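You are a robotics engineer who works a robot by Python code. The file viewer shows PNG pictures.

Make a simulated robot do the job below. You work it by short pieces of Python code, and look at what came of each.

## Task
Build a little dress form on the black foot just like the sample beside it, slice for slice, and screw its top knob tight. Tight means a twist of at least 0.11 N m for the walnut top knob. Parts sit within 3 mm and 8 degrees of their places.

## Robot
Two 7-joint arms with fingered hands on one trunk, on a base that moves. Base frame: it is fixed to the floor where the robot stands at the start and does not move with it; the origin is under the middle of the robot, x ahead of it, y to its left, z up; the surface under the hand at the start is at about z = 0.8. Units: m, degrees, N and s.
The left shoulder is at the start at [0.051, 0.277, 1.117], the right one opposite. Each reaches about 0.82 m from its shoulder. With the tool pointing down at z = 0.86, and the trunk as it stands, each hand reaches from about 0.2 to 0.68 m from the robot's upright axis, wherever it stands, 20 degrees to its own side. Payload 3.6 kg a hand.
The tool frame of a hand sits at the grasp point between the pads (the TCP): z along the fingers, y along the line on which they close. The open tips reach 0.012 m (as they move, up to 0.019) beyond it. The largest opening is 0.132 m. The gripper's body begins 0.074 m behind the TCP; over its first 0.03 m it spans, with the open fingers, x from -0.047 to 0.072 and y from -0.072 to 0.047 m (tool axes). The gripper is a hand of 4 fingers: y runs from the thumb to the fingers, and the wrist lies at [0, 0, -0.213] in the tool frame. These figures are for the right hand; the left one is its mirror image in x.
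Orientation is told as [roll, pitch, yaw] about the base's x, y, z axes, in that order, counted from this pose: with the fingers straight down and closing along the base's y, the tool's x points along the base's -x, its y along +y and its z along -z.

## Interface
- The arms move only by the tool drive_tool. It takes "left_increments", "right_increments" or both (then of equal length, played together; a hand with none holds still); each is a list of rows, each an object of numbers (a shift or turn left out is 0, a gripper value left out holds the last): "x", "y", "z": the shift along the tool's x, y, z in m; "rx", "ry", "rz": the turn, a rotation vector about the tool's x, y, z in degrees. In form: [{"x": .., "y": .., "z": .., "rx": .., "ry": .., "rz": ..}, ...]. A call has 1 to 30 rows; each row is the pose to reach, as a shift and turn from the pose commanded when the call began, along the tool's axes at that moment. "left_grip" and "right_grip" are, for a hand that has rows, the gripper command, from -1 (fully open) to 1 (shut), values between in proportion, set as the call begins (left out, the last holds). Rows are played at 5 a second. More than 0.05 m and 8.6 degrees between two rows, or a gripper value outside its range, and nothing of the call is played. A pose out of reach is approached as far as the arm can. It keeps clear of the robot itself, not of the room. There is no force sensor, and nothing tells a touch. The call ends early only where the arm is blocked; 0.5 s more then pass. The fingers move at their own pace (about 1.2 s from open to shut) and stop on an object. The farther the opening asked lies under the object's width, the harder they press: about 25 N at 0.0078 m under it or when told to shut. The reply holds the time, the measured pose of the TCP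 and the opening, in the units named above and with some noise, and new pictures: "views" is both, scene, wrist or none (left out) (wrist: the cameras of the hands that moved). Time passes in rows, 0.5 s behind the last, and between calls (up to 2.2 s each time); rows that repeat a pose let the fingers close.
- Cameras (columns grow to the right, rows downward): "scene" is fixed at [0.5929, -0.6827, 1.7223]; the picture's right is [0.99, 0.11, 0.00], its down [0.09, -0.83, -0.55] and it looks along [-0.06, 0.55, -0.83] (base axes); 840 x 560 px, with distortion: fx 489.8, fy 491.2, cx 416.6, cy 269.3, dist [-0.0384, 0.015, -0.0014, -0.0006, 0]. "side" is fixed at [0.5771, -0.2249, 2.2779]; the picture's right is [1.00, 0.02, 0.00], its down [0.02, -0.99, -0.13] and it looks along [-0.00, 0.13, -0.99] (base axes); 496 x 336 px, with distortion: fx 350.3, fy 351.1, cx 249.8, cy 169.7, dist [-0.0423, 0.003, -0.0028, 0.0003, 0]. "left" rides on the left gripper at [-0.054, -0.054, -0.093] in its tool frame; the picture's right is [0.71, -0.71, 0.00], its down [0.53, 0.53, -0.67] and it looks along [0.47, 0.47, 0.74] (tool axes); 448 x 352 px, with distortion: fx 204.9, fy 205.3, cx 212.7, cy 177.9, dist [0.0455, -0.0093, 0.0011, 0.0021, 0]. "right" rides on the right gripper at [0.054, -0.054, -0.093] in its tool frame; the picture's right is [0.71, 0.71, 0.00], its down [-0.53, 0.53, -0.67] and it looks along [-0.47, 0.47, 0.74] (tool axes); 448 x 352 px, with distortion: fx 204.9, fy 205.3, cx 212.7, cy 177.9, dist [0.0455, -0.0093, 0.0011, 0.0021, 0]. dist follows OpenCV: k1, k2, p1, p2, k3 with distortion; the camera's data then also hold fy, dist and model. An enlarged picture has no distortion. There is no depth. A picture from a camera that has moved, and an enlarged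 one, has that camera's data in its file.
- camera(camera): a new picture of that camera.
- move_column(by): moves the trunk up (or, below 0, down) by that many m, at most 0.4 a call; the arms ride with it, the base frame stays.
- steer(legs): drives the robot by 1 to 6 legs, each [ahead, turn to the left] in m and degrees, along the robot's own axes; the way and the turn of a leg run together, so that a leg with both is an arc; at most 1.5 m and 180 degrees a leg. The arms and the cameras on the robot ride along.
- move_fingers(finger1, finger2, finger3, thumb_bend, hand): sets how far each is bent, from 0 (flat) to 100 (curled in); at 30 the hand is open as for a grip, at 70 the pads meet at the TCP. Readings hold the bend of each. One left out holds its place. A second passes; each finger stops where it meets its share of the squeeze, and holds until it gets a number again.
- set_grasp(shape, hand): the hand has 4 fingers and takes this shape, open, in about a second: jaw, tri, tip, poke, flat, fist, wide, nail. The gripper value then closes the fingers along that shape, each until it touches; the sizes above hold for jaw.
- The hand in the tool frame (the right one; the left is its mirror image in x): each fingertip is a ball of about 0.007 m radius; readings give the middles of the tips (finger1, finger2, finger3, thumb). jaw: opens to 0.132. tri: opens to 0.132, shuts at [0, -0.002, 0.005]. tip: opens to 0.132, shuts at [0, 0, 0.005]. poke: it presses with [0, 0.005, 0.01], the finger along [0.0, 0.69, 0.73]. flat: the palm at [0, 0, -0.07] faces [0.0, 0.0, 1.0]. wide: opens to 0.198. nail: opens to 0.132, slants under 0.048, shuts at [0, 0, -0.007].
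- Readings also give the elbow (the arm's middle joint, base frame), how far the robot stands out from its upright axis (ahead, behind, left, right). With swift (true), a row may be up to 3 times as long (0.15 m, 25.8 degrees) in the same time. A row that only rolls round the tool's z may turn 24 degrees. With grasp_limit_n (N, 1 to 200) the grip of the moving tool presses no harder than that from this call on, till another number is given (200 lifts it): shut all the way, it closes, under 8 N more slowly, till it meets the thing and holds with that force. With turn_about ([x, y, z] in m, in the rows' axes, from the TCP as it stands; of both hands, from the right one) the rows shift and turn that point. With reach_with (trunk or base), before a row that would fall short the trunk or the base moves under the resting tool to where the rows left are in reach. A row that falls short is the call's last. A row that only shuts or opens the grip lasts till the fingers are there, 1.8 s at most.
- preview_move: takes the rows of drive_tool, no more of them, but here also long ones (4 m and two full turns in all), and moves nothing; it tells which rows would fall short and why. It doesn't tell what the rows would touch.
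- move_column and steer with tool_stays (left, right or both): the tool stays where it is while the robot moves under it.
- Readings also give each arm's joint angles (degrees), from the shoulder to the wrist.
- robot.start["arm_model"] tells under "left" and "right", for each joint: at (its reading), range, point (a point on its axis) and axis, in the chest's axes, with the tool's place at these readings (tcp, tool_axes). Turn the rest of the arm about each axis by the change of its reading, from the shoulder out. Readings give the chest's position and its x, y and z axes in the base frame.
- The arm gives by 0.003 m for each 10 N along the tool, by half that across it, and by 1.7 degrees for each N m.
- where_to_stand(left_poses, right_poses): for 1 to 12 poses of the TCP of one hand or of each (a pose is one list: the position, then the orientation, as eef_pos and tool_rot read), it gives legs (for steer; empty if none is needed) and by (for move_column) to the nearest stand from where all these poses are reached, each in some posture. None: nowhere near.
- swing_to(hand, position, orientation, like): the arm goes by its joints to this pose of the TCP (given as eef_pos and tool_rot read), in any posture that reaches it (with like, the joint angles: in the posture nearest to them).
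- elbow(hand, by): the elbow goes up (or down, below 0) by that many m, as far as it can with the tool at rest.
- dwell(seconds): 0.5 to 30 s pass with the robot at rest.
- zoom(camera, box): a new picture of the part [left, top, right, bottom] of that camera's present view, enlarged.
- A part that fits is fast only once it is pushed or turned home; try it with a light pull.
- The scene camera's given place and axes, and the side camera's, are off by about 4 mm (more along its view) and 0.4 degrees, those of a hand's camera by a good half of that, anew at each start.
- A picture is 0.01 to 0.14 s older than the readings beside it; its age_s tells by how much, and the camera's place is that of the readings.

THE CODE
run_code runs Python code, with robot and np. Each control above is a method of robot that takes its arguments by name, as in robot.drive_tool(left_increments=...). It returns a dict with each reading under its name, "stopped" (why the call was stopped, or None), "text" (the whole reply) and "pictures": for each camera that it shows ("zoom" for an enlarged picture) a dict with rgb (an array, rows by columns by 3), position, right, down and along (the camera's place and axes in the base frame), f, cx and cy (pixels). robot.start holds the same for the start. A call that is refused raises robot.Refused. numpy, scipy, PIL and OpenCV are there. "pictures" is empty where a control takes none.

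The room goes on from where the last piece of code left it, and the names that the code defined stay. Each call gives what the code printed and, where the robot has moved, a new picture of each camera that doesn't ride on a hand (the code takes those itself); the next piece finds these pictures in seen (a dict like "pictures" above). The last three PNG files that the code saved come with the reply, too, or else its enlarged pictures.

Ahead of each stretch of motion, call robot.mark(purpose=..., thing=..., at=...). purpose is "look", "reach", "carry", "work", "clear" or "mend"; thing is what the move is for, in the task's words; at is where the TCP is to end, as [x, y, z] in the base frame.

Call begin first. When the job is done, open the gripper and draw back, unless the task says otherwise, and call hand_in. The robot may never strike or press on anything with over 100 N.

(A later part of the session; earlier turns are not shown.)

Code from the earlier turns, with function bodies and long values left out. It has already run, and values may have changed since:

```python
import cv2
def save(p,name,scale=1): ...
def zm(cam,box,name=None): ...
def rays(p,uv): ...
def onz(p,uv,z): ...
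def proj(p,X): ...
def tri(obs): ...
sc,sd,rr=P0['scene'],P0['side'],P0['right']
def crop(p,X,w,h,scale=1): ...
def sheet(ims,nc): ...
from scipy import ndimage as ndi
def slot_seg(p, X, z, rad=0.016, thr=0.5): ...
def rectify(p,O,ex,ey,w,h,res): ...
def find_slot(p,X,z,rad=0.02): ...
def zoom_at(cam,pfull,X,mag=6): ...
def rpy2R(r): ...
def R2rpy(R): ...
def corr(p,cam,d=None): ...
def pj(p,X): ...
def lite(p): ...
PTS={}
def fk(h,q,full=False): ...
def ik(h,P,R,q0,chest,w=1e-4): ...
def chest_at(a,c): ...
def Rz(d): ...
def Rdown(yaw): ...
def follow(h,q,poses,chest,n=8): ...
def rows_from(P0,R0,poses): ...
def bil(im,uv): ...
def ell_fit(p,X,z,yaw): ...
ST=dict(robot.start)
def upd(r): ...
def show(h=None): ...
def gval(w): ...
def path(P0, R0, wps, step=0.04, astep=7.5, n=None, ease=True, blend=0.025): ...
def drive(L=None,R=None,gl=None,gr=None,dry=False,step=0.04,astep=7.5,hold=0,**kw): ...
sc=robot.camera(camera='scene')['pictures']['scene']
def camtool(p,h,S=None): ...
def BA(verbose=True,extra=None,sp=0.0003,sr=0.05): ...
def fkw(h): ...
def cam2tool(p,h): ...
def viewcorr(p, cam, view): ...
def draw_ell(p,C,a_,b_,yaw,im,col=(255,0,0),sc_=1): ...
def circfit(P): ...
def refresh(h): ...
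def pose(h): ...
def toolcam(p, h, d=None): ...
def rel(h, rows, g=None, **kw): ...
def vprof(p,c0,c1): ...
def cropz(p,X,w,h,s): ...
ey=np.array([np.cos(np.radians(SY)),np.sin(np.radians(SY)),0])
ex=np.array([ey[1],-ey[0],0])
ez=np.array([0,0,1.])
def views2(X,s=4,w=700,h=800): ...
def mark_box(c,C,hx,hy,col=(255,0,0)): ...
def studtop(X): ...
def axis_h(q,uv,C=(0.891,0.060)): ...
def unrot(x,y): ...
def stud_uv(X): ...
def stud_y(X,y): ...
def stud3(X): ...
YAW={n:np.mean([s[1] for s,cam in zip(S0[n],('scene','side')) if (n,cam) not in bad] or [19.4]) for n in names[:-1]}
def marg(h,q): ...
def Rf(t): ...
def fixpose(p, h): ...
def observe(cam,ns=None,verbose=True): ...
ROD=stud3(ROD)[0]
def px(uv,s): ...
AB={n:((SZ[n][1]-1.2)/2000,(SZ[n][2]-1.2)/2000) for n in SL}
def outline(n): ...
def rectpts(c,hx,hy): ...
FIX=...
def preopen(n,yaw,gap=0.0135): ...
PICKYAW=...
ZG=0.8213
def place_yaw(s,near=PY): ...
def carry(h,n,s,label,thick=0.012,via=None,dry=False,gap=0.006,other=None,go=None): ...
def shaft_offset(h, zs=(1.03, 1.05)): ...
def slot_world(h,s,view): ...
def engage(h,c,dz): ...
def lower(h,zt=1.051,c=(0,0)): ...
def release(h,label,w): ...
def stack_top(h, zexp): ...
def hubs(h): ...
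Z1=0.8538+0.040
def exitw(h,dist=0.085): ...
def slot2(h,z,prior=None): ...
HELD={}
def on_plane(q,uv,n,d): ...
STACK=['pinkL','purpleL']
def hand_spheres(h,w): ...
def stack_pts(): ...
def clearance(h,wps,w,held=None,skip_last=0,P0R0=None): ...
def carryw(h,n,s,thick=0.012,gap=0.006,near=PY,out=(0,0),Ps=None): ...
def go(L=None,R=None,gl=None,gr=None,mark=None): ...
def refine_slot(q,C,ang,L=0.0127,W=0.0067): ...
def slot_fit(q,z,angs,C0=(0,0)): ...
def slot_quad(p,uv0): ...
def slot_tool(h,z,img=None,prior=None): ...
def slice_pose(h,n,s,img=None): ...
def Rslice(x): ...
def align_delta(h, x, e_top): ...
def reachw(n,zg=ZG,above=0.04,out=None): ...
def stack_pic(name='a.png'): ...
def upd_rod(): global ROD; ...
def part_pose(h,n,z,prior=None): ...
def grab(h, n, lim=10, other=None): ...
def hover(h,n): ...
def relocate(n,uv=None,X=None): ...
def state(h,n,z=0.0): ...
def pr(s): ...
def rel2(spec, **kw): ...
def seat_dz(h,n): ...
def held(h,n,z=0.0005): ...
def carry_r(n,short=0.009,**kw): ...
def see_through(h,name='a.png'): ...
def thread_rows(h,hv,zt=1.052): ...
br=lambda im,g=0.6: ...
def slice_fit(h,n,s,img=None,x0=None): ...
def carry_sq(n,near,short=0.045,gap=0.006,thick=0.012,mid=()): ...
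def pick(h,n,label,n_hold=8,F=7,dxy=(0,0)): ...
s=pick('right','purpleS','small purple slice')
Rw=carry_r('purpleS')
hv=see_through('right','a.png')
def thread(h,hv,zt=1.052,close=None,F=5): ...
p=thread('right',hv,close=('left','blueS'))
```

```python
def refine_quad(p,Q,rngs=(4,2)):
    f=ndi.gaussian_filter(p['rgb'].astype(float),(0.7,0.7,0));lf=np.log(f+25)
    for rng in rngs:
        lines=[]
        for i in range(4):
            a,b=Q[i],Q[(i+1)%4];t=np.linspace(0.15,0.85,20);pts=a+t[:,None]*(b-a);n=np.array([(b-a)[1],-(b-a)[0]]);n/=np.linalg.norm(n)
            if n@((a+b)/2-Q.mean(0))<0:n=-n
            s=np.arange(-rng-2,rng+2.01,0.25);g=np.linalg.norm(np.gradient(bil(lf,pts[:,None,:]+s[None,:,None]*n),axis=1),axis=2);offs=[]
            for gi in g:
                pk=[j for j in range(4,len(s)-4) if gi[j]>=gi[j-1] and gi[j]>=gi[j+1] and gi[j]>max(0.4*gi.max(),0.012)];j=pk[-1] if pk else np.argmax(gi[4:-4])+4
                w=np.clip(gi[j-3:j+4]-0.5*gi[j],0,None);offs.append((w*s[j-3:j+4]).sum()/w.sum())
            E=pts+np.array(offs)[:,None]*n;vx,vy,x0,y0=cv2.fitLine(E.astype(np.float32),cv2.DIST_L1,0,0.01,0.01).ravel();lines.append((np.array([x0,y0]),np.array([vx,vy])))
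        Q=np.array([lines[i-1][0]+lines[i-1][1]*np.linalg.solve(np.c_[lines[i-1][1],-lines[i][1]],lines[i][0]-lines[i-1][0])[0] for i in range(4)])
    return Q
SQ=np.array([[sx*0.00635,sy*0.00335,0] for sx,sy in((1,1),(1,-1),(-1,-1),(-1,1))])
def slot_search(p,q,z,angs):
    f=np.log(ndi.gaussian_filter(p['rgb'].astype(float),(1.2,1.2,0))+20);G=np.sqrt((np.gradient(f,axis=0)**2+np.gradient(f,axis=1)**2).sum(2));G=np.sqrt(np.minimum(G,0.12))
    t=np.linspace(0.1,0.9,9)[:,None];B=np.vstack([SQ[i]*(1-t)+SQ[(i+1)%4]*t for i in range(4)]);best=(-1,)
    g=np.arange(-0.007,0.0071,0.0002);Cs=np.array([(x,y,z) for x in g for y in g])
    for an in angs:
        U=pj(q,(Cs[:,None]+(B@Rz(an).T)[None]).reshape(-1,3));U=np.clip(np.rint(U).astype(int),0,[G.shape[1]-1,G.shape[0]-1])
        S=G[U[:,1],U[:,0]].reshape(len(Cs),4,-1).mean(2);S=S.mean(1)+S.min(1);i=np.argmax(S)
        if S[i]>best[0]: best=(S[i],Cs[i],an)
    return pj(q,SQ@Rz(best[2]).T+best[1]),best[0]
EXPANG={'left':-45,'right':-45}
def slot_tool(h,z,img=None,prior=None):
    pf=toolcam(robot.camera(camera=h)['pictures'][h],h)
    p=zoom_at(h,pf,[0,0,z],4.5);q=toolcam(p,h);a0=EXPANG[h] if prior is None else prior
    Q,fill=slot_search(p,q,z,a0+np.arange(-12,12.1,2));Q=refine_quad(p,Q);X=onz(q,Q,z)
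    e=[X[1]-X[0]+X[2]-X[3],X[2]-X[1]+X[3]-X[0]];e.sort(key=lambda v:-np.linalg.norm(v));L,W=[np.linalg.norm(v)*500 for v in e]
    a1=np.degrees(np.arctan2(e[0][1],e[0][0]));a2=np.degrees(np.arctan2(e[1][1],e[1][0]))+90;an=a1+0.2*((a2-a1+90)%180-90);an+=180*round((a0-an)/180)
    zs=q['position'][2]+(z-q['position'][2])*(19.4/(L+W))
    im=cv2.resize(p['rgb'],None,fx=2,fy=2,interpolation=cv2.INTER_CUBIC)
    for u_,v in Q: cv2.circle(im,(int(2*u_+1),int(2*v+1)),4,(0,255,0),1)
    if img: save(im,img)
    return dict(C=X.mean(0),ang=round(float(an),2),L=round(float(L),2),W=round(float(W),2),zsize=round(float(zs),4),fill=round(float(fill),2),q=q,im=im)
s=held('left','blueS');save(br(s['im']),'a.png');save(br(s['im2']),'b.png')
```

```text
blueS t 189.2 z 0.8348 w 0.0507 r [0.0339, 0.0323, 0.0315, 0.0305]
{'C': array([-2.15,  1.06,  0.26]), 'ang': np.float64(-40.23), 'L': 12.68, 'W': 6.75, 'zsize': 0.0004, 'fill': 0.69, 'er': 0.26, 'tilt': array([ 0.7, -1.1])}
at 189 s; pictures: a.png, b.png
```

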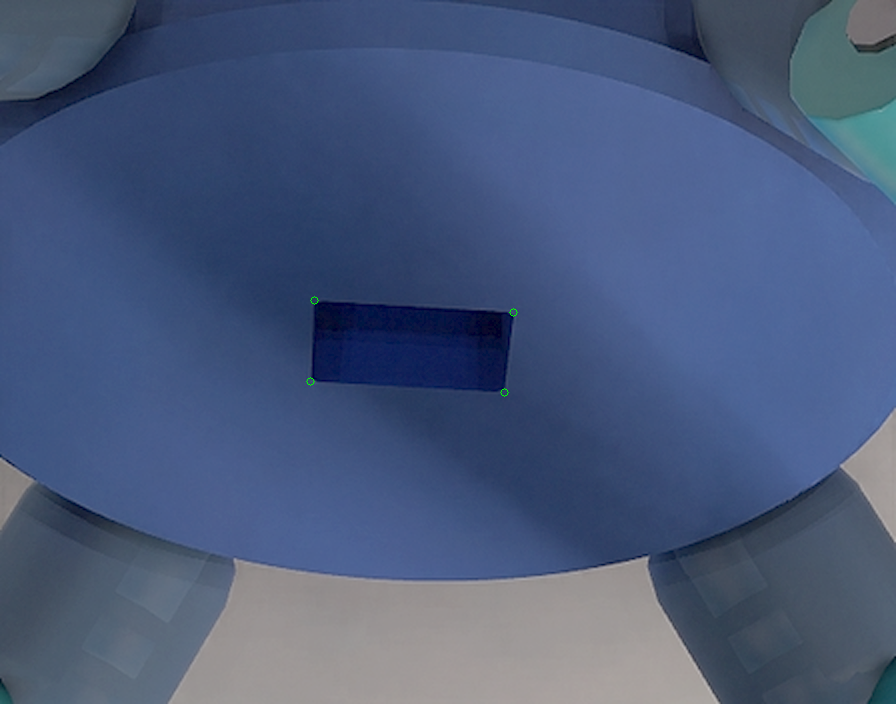

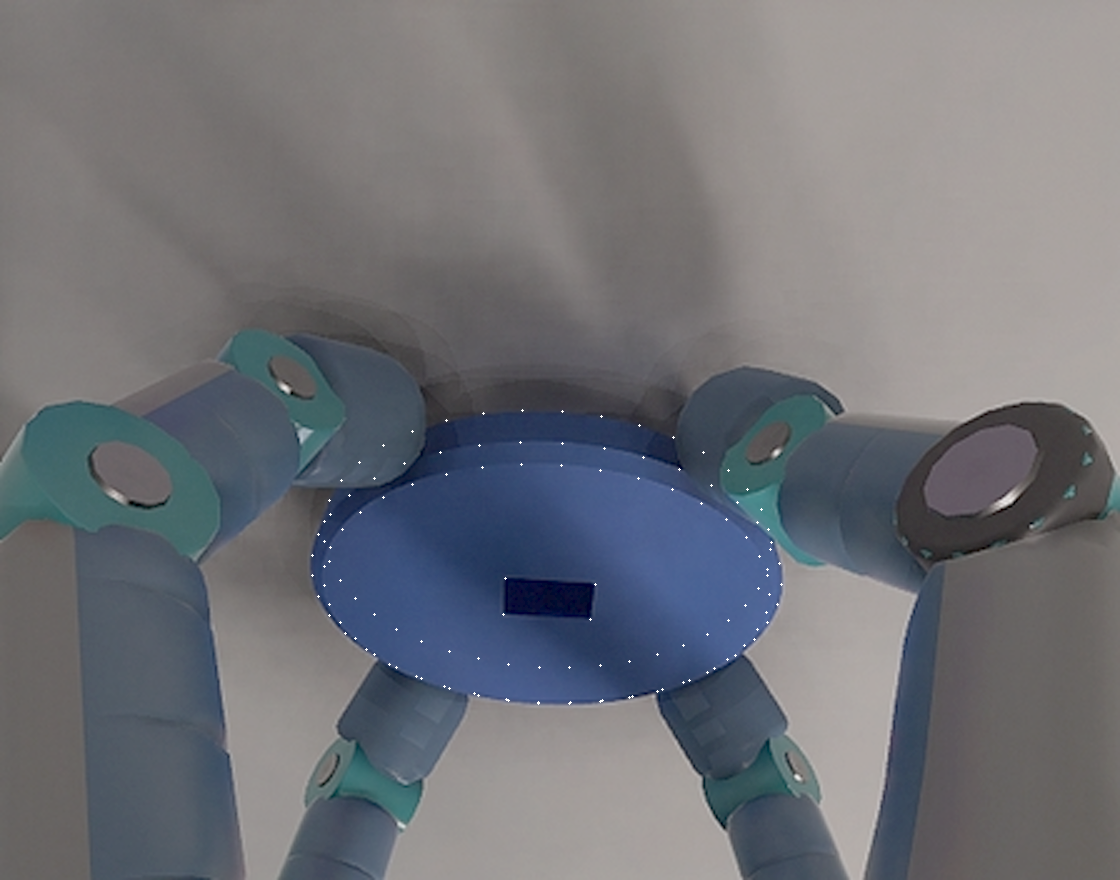

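```python
p=robot.camera(camera='right')['pictures']['right'];save(cv2.resize(p['rgb'],None,fx=2,fy=2),'a.png')
Lw=carryw('left','blueS',HELD['left'],gap=0.007)[1:];Rw=exitw('right')+reachw('pinkS')
print(clearance('right',Rw,0.076)); print(clearance('left',Lw,0.05,held='blueS',skip_last=3))
pl=path(*pose('left'),Lw,n=18);pr_=path(*pose('right'),Rw,n=18);print([round(float(np.linalg.norm((a[0]-b[0])[:2])),3) for a,b in zip(pl,pr_)])
```

```text
min clearance 17.4 mm at [ 0.525 -0.087  1.053]
min clearance 16.6 mm at [ 0.53  -0.069  1.134]
[0.287, 0.302, 0.317, 0.316, 0.316, 0.317, 0.319, 0.322, 0.327, 0.333, 0.339, 0.347, 0.348, 0.348, 0.349, 0.343, 0.337, 0.334]
at 189 s; pictures: a.png
```

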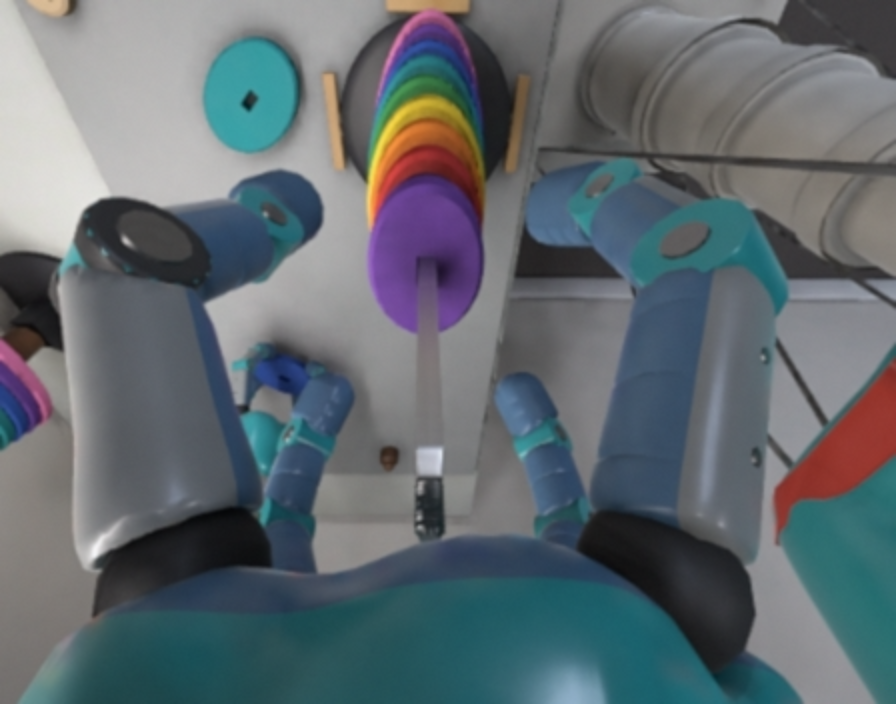

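```python
go(L=Lw,R=Rw,mark=('carry','small blue slice',Lw[-1][0]))
hv=hover('left','blueS');print(hv);save(br(HELD['left']['im2'],0.8),'b.png')
def stack_meas(h,name=None):
    # where the hand camera sees the top slice, against the readings (world x,y)
    P,R=pose(h);n=STACK[-1];a,b=AB[n];Xr=np.array([ROD[0],ROD[1],Z1+0.012*len(STACK)])
    pf=toolcam(robot.camera(camera=h)['pictures'][h],h);q=toolcam(zoom_at(h,pf,R.T@(Xr-P),3),h)
    f=np.log(ndi.gaussian_filter(q['rgb'].astype(float),(0.8,0.8,0))+20);G=np.sqrt(np.minimum(np.sqrt((np.gradient(f,axis=0)**2+np.gradient(f,axis=1)**2).sum(2)),0.15))
    t=np.linspace(0,2*np.pi,120,endpoint=False);cam=P+R@q['position'];az=np.arctan2((cam-Xr)@ex,(cam-Xr)@ey);near=np.cos(t-az)>0.1
    E=lambda da,dz:np.outer((a-da)*np.cos(t),ey)+np.outer((b-da)*np.sin(t),ex)+Xr-[0,0,dz]
    M=np.vstack([E(0.002,0)[near],E(0,0.002)[near],E(0,0.002)[np.abs(np.cos(t-az))<0.35]])
    zz=np.arange(0.003,0.04,0.002);lat=np.cross(ez,(cam-Xr)/np.linalg.norm((cam-Xr)[:2]))
    cs=sorted([sx*0.003*ex+sy*0.006*ey for sx in(-1,1) for sy in(-1,1)],key=lambda c:c@lat)
    M=np.vstack([M]+[Xr+c+np.outer(zz,ez) for c in (cs[0],cs[-1])])
    g=np.arange(-0.003,0.00301,0.0001);D=np.array([(x,y,0) for x in g for y in g])
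    U=pj(q,((M[None]+D[:,None]).reshape(-1,3)-P)@R);S=ndi.map_coordinates(G,[U[:,1],U[:,0]],order=1).reshape(len(D),-1).mean(1);d=D[np.argmax(S)]
    im=br(cv2.resize(q['rgb'],None,fx=2.5,fy=2.5,interpolation=cv2.INTER_CUBIC),0.85)
    for u_,v in pj(q,(M+d-P)@R): cv2.circle(im,(int(2.5*u_+1),int(2.5*v+1)),1,(255,255,255) if n!='white' else (255,0,0),-1)
    if name: save(im,name)
    e=P+R@HELD[h]['C']-ROD-d;print('stack seen off readings by',(d*1000).round(2),'score',S.max().round(2),'-> slot-stud',(e*1000).round(2));return d,e
stack_meas('left','a.png')
s=part_pose('right','pinkS',pose('right')[0][2]-PTS['pinkS'][2]);pr(s)
```

```text
left [0.5253, -0.0763, 1.1274] [0.2, -0.1, 45.8] w 0.0506 jaw bend [53.0, 55.0, 55.0, 55.0] q [125.7, 19.1, -89.8, 80.7, -53.2, 79.8, 36.7]
right [0.6287, -0.3945, 0.8233] [0.3, -0.3, -55.9] w 0.075 jaw bend [47.0, 47.0, 47.0, 47.0] q [64.7, 67.8, -85.6, 89.5, 87.2, -63.1, 1.6]
t 193.7 stopped None base [0.1597, -0.0037, -0.1] chest [0.1641, -0.0006, 1.1803]
{'C': array([-2.33,  0.72, -0.16]), 'ang': np.float64(-40.15), 'L': 12.65, 'W': 6.71, 'zsize': 0.0005, 'fill': 0.69, 'er': 0.31, 'tilt': array([-0.2, -0.2])}
moved in grip 0.6 mm; slot-stud mm: readings [ 0.68 -1.05 17.92] landmarks(2) [ 0.14 -0.85 18.09] scene [ 0.03 -1.91 18.09]
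turn [-0.5 -0.1 -0.3] shift [-0.07  1.17  0.  ]
{'rv': array([ 0.    ,  0.    , -0.2833]), 'c': array([-0.0001,  0.0012,  0.    ]), 'ok': np.True_, 'gap': np.float64(0.018091404537499578)}
stack seen off readings by [3.  0.1 0. ] score 0.31 -> slot-stud [-2.32 -1.15 17.92]
{'C': array([ 1.61, -1.27,  0.63]), 'ang': np.float64(-45.34), 'L': 12.77, 'W': 6.68, 'zsize': 0.0017, 'fill': 0.69, 'er': 0.23, 'tilt': array([0.8, 0. ])}
at 194 s; pictures: scene, side, b.png, a.png
```

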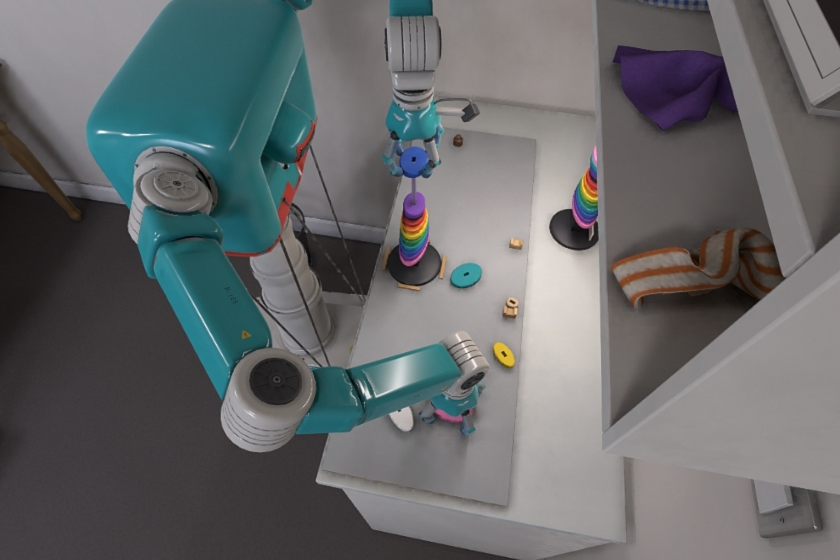

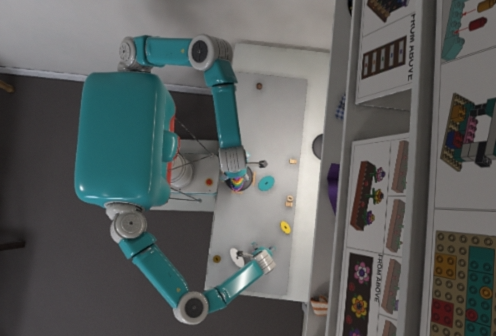

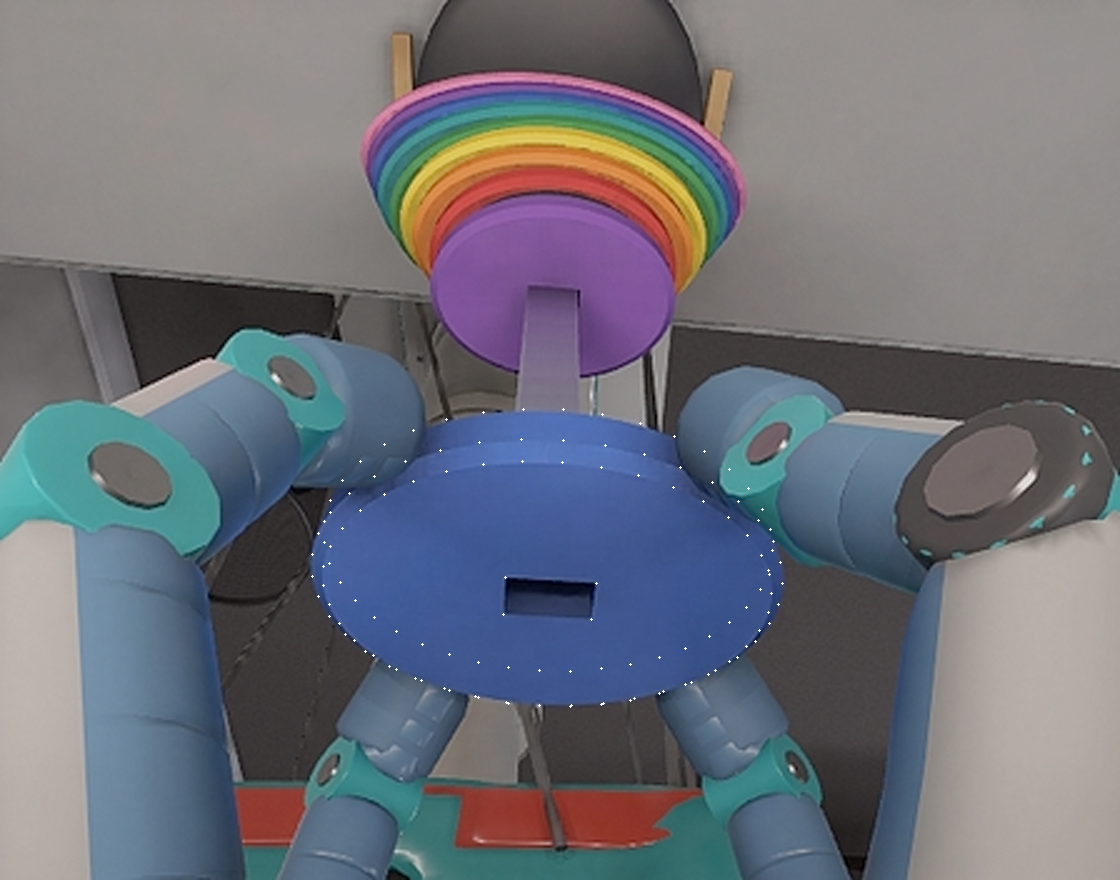

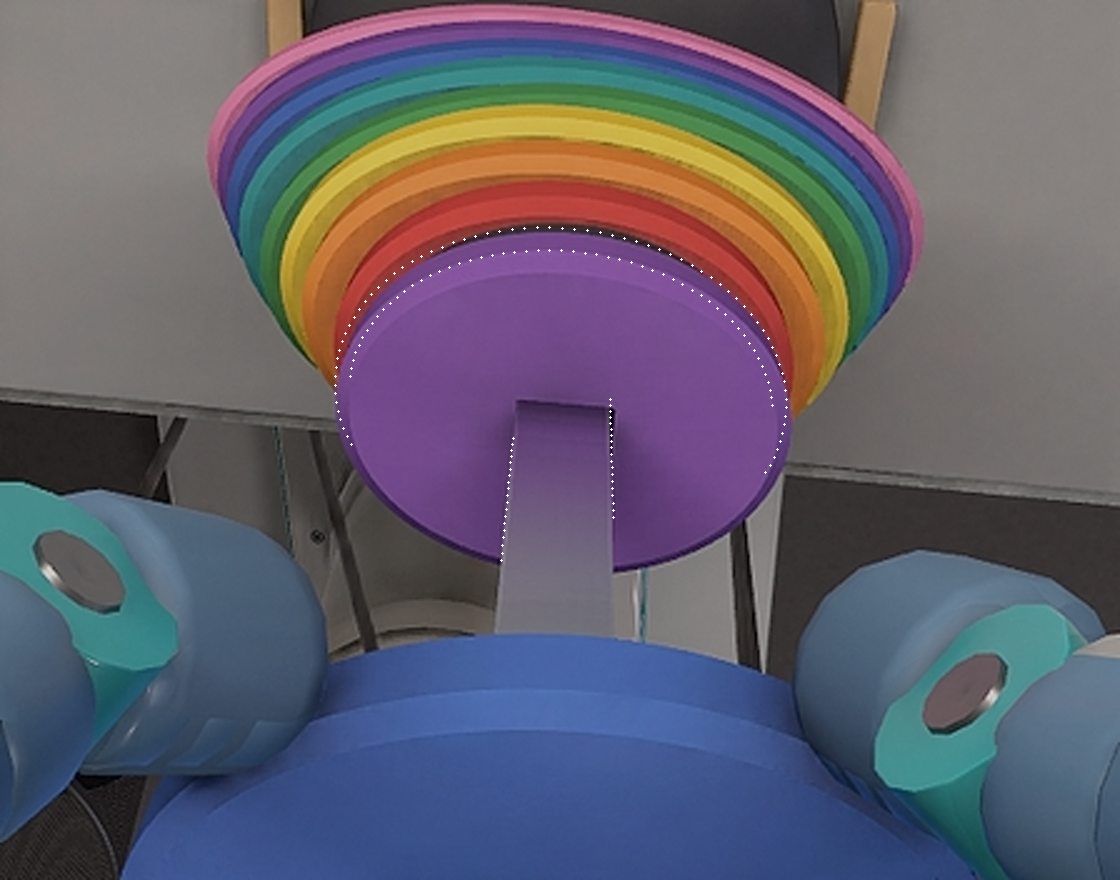

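```python
robot.mark(purpose='carry',thing='small blue slice',at=[float(ROD[0]),float(ROD[1]),1.052])
p=thread('left',hv);save(cv2.resize(p['rgb'],None,fx=2,fy=2),'a.png');show()
print(PTS['tealS'],YAW['tealS'],FIX['b1'].min(0),FIX['b1'].max(0))
for y in (39.4,84.4): print(y,preopen('tealS',y),preopen('tealS',y,gap=0.0115))
```

```text
left at [ 0.5253 -0.0755  1.0526] [0.3, 0.0, 45.2] 0.0506
left [0.5259, -0.0749, 1.0532] [0.3, 0.0, 45.2] w 0.0506 jaw bend [53.0, 55.0, 55.0, 55.0] q [120.3, 16.9, -94.1, 85.7, -58.8, 71.5, 39.7]
right [0.6289, -0.3945, 0.8236] [0.3, -0.3, -55.9] w 0.075 jaw bend [47.0, 47.0, 47.0, 47.0] q [64.7, 67.9, -85.5, 89.5, 87.2, -63.1, 1.6]
t 196.2 stopped None base [0.1597, -0.0037, -0.1] chest [0.1641, -0.0005, 1.1803]
[ 0.6418 -0.0984  0.8205] 39.4 [ 0.5826 -0.1072] [ 0.5948 -0.0508]
39.4 (np.float64(0.087), (np.float64(0.013380807796078979), 'b1')) (np.float64(0.083), (np.float64(0.014743652168358377), 'b1'))
84.4 (np.float64(0.074), (np.float64(0.0033997985679519852), 'b1')) (np.float64(0.07), (np.float64(0.005396635223419214), 'b1'))
at 196 s; pictures: scene, side, a.png
```

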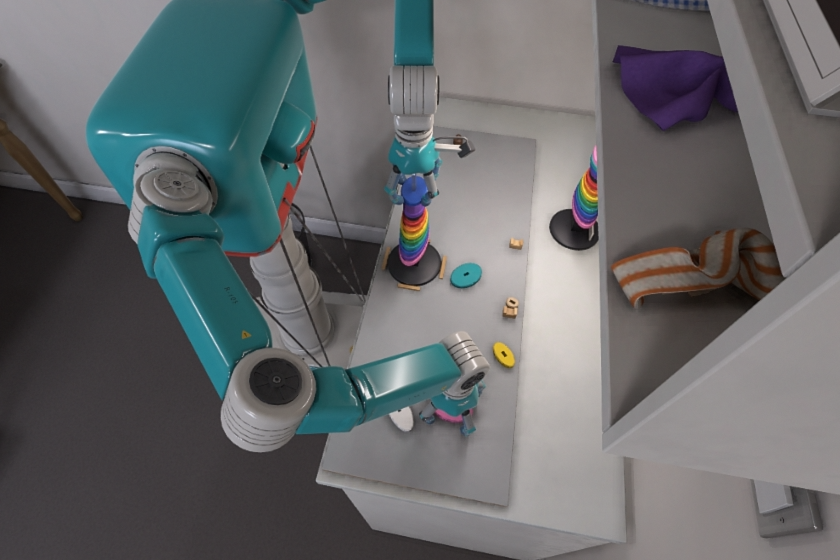

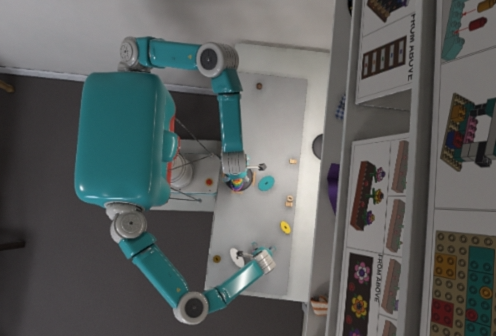

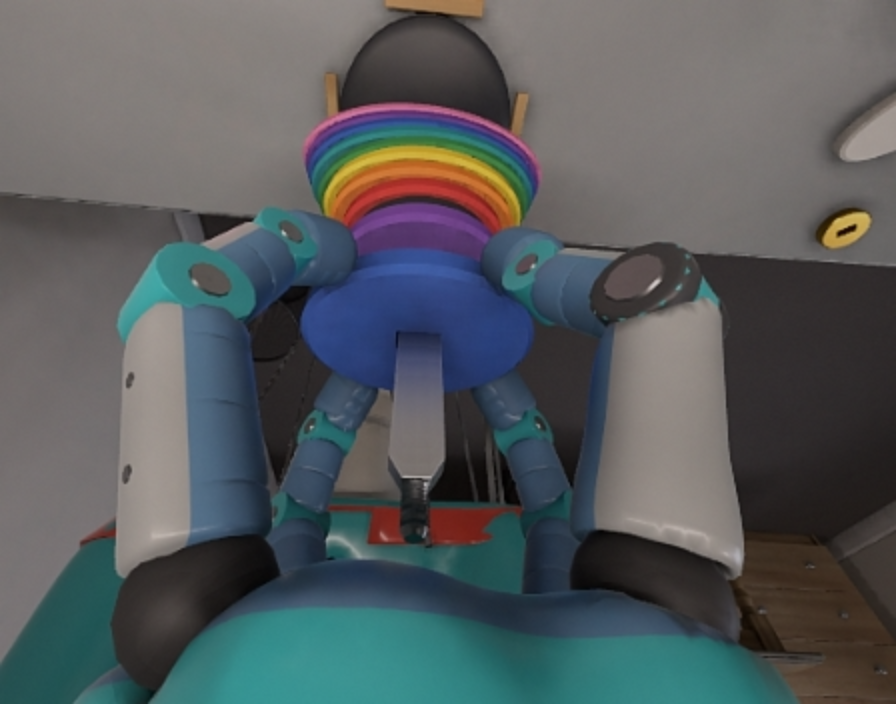

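```python
robot.mark(purpose='clear',thing='small blue slice',at=list(map(float,pose('left')[0])))
rel2({'left':([([0,0,0],)]*3,gval(0.087))});STACK.append('blueS');print(ST['left_grip_width'],ST['left_elbow'])
stack_pic('a.png')
PICKYAW['tealS']=39.4;P,R=pose('left');X=PTS['tealS'].copy();X[2]=ZG;Rg=Rdown(39.4)
Lw=[(P+0.07*ex+[0,0,0.006],R,0.032),(X+[0.008,0,0.18],Rg),(X+[0.003,0,0.04],Rg),(X,Rg,0.016)]
print(clearance('left',Lw,0.087));drive(Lw,None,dry=True)
```

```text
0.0865 [0.4758, 0.1964, 1.3441]
min clearance 15.2 mm at [ 0.531 -0.076  1.053]
12 rows: ["left hand would fall short: row 5, 6, 7, 8, 9, 10, 11, 12 (row 5: the arm would meet the robot's body; short by 0.011 m and 1.0 degrees; the last pose is in reach with the trunk moved by -0.2 m; with reach_with the robot looks for a place from which the rows are in reach)"]
at 198 s; pictures: scene, side, a.png
```

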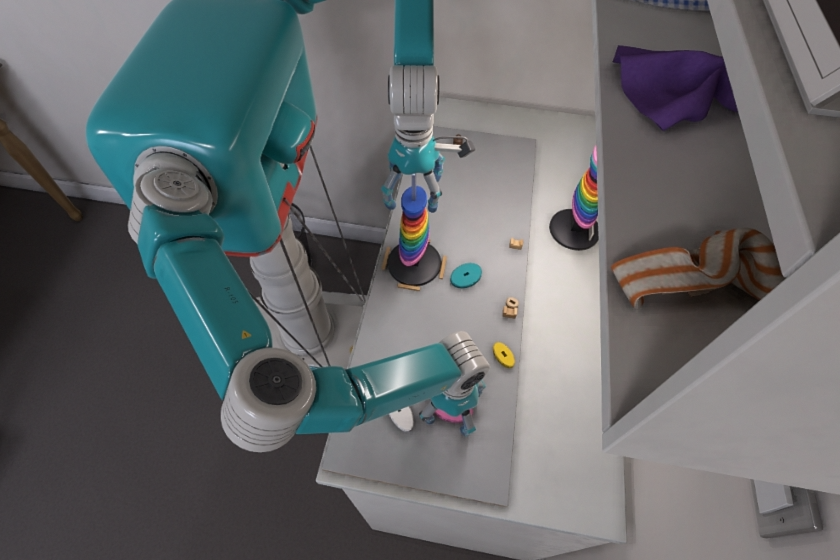

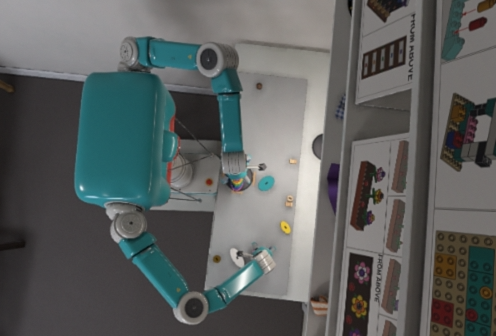

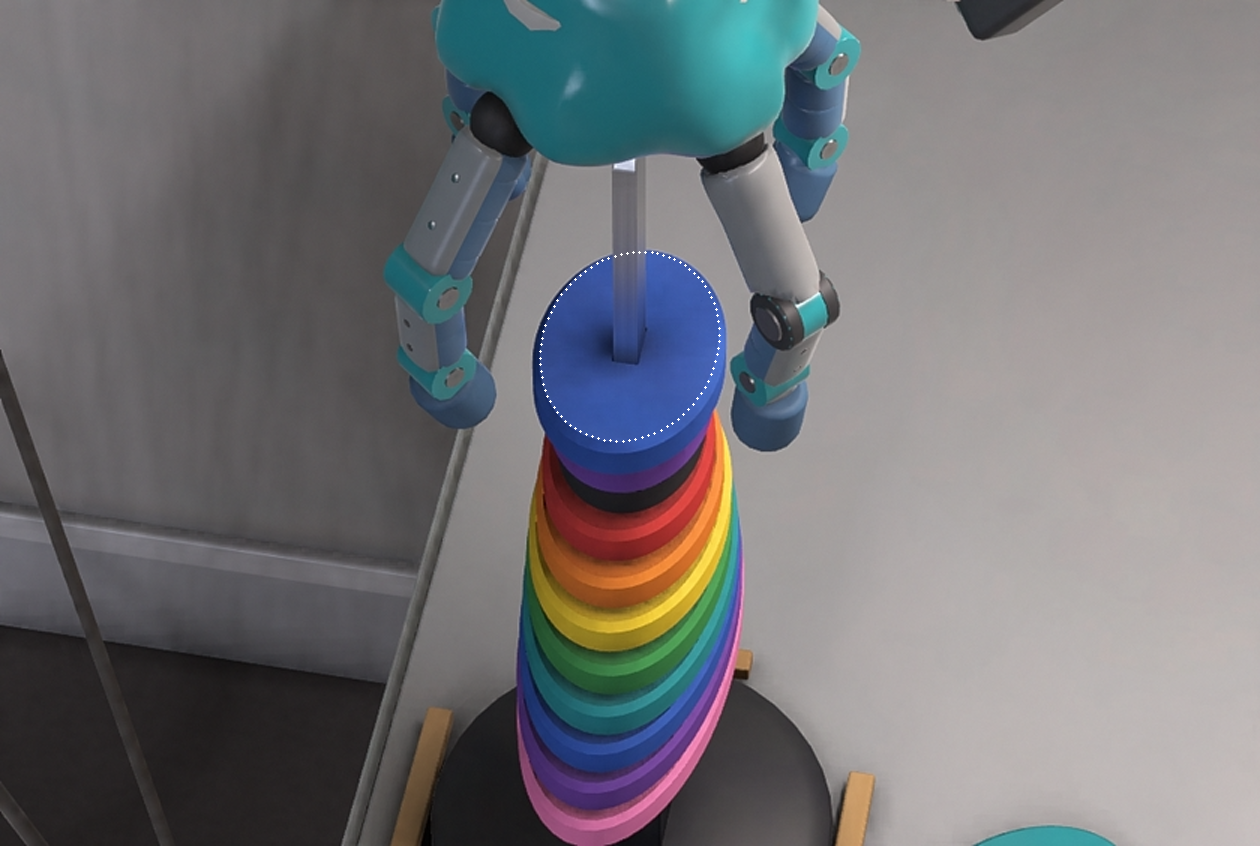

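```python
Xk=np.array([0.597,0.322,0.822]);KP={}
for cam,pf in (('scene',sc),('side',sd)):
    p=corr(zoom_at(cam,corr(pf,cam),Xk,12),cam);KP[cam]=p;print(cam,p['rgb'].shape,p['f'],p['position'],pj(p,Xk))
    save(br(cv2.resize(p['rgb'],None,fx=1.2,fy=1.2,interpolation=cv2.INTER_CUBIC),0.7),'a.png' if cam=='scene' else 'b.png')
X=PTS['tealS'].copy();X[2]=ZG;Rg=Rdown(39.4);P,R=pose('right')
Rw=[(P+[0,0,0.035],R,0.02),(X+[0.004,-0.06,0.07],Rg),(X+[0.003,-0.003,0.035],Rg),(X,Rg,0.016)]
print(clearance('right',Rw,0.087));drive(None,Rw,dry=True)
```

```text
scene (564, 840, 3) 5844.3 [ 0.5913 -0.6844  1.7191] [[422.249  282.5868]]
side (331, 496, 3) 4132.5 [ 0.5775 -0.2252  2.2785] [[253.7408 161.6166]]
min clearance 39.1 mm at [ 0.642 -0.098  0.821]
20 rows: ['every row is in reach']
at 198 s; pictures: scene, side, a.png, b.png
```

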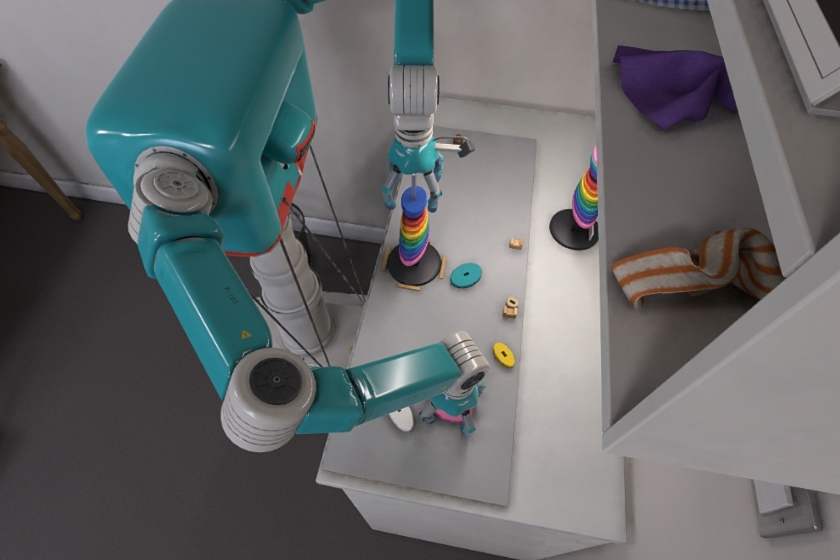

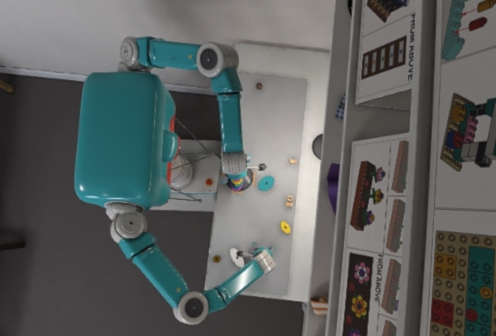

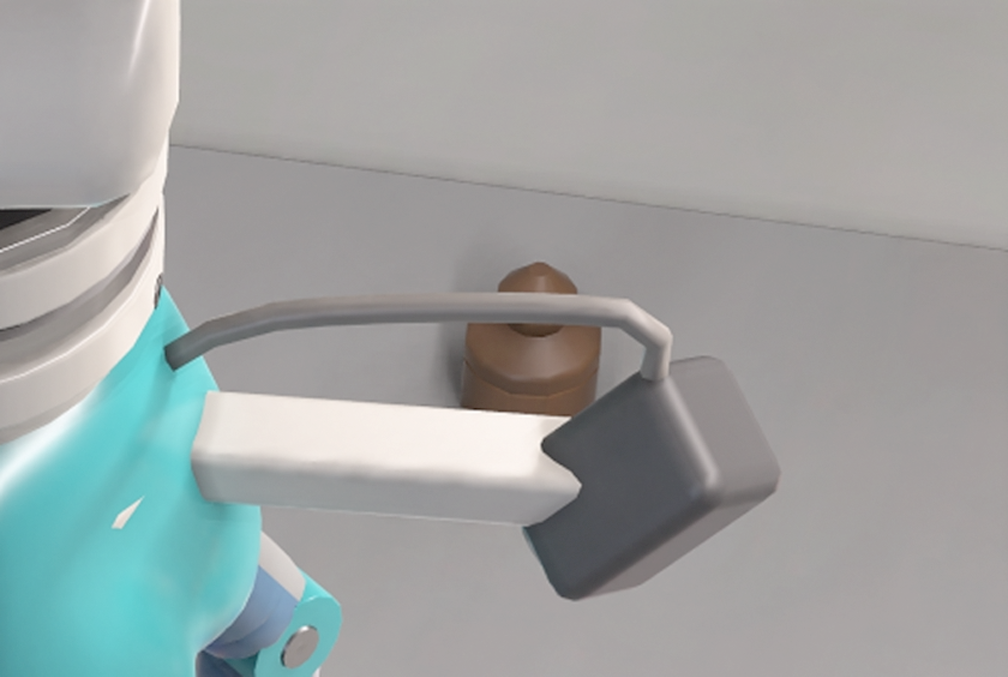

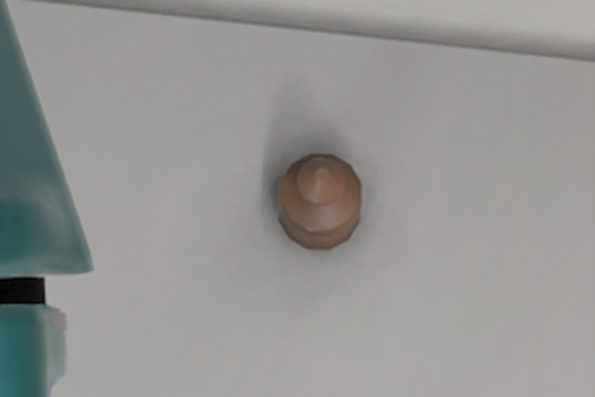

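```python
B=onz(KP['side'],[[319/1.2,210.5/1.2]],0.8085)[0];print('base',B)
for z in (0.835,0.84,0.845): print(z,onz(KP['scene'],[[450,218.3]],z)[0],onz(KP['side'],[[268.3,140.8]],z)[0])
print('dia',(601-462)/1.2/5844.3*np.linalg.norm(B-KP['scene']['position']),84/1.2/4132.5*np.linalg.norm(B-KP['side']['position']))
```

```text
base [0.6018 0.3219 0.8085]
0.835 [0.6019 0.3286 0.835 ] [0.6019 0.3251 0.835 ]
0.84 [0.6018 0.3229 0.84  ] [0.6018 0.3232 0.84  ]
0.845 [0.6018 0.3171 0.845 ] [0.6017 0.3213 0.845 ]
dia 0.0268995348983261 0.02657262264077444
at 198 s; pictures: none, as the robot has not moved
```

```python
PTS_knob=np.array([0.6018,0.3225,0.8085]);Rk=Rdown(96)
Xk=np.r_[PTS_knob[:2],0.8235]
Lw=exitw('left')+[(Xk+[0,0,0.055],Rk),(Xk,Rk,0.018)]
print(clearance('left',Lw,0.056))
pl=path(*pose('left'),Lw,n=20);pr_=path(*pose('right'),Rw,n=20);print([round(float(np.linalg.norm((a[0]-b[0])[:2])),3) for a,b in zip(pl,pr_)])
go(L=Lw,R=Rw,gl=gval(0.056),gr=gval(0.087),mark=('reach','small teal slice',Rw[-1][0]))
EXPANG['right']=0
s=part_pose('right','tealS',pose('right')[0][2]-PTS['tealS'][2]);pr(s);save(s['im2'],'b.png')
p=zm('left',[130,60,294,220]);save(br(cv2.resize(p['rgb'],None,fx=2.5,fy=2.5,interpolation=cv2.INTER_CUBIC),0.7),'a.png')
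```

```text
min clearance 12.8 mm at [ 0.527 -0.052  1.056]
[0.349, 0.372, 0.382, 0.389, 0.397, 0.404, 0.412, 0.419, 0.427, 0.435, 0.443, 0.451, 0.459, 0.467, 0.476, 0.464, 0.431, 0.425, 0.423, 0.423]
left [0.6027, 0.3235, 0.8237] [-0.3, 0.2, 95.9] w 0.0545 jaw bend [53.0, 53.0, 53.0, 54.0] q [92.8, 59.0, -124.9, 99.8, -82.3, 42.1, 57.0]
right [0.642, -0.0975, 0.8214] [0.3, 0.1, 39.3] w 0.0859 jaw bend [44.0, 44.0, 44.0, 44.0] q [76.9, 29.3, -87.9, 78.9, 83.8, -70.7, -63.5]
t 202.3 stopped None base [0.1597, -0.0037, -0.1] chest [0.1637, 0.0001, 1.1809]
{'C': array([ 0.43, -1.97, -0.  ]), 'ang': np.float64(-0.07), 'L': 12.59, 'W': 6.57, 'zsize': 0.0018, 'fill': 0.69, 'er': 0.26, 'tilt': array([1. , 0.1])}
at 202 s; pictures: scene, side, b.png, a.png
```

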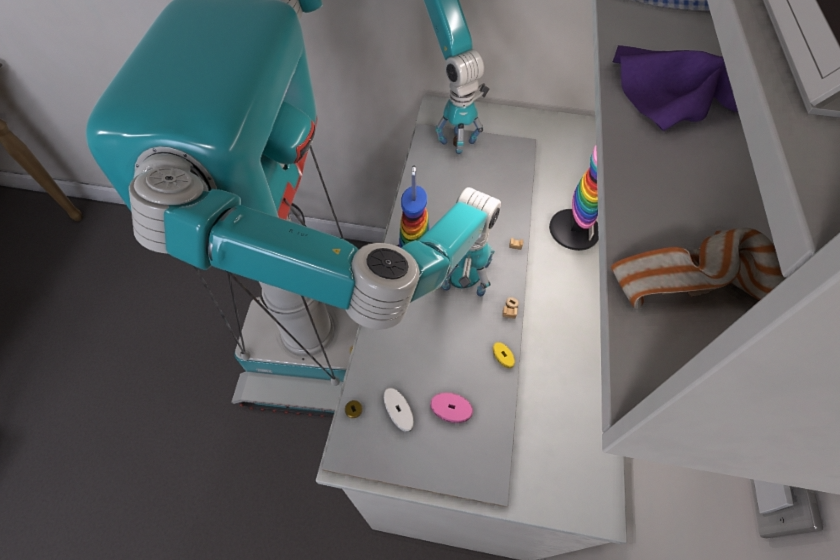

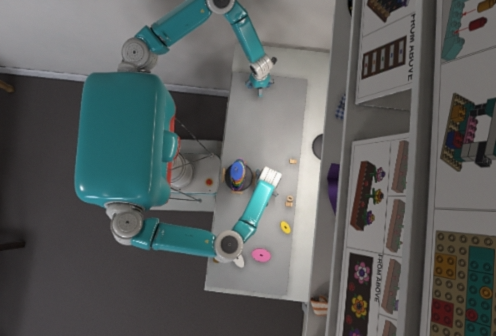

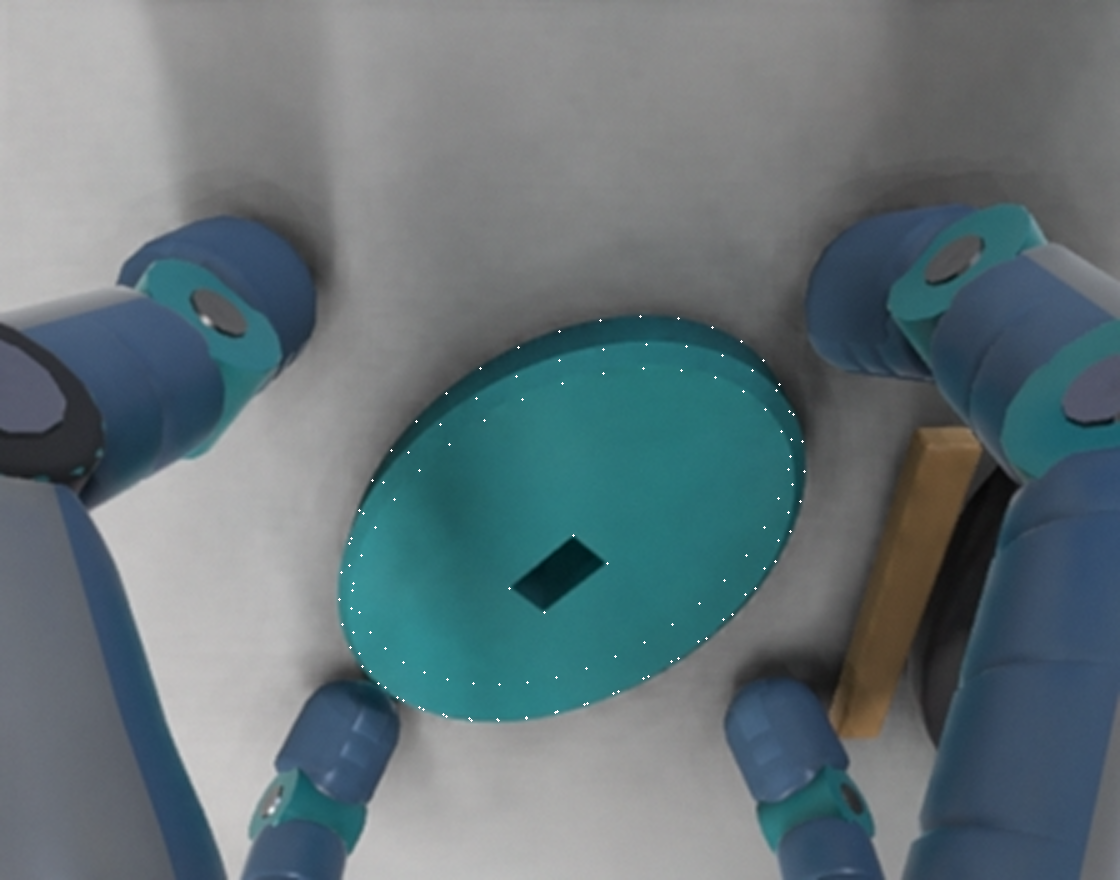

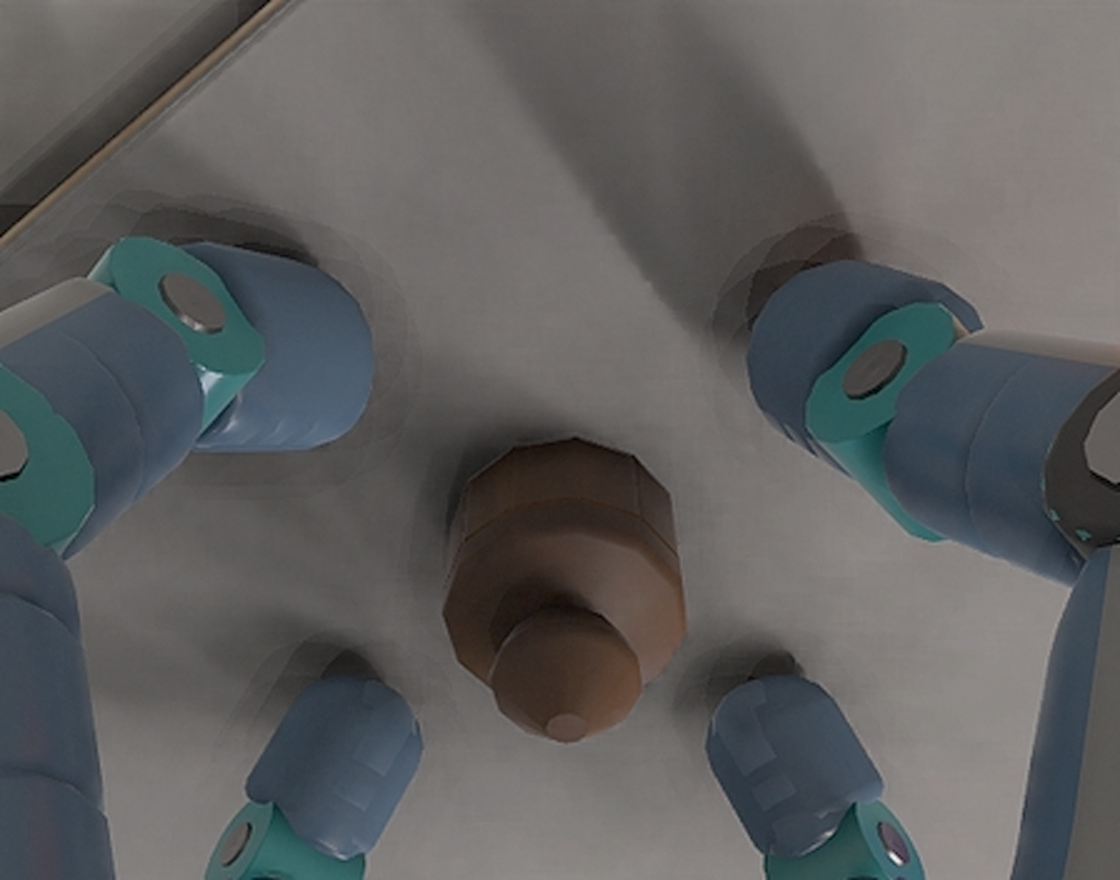

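```python
P,R=pose('right');d=R@np.array([0.0005,-0.0013,0.0])
robot.mark(purpose='reach',thing='small teal slice',at=list(map(float,P+d)))
rel2({'right':([(d,)]*9,1)},grasp_limit_n=5);show('right');print(ST['right_fingertips'])
s=part_pose('right','tealS',0.0005);pr(s);save(s['im2'],'b.png')
```

```text
right [0.6431, -0.0991, 0.8212] [0.2, 0.0, 39.3] w 0.0563 jaw bend [49.0, 54.0, 48.0, 56.0] q [76.9, 29.5, -87.9, 78.9, 83.7, -70.6, -63.7]
t 204.5 stopped None base [0.1597, -0.0037, -0.1] chest [0.1639, -0.0001, 1.1808]
[[0.0417, 0.0007, 0.0056], [0.0, 0.0327, 0.005], [-0.0442, -0.0003, 0.0059], [-0.0001, -0.0295, 0.0046]]
{'C': array([ 0.09, -0.07, -0.33]), 'ang': np.float64(-0.1), 'L': 12.58, 'W': 6.59, 'zsize': 0.0016, 'fill': 0.69, 'er': 0.33, 'tilt': array([1.1, 0.2])}
at 204 s; pictures: scene, side, b.png
```

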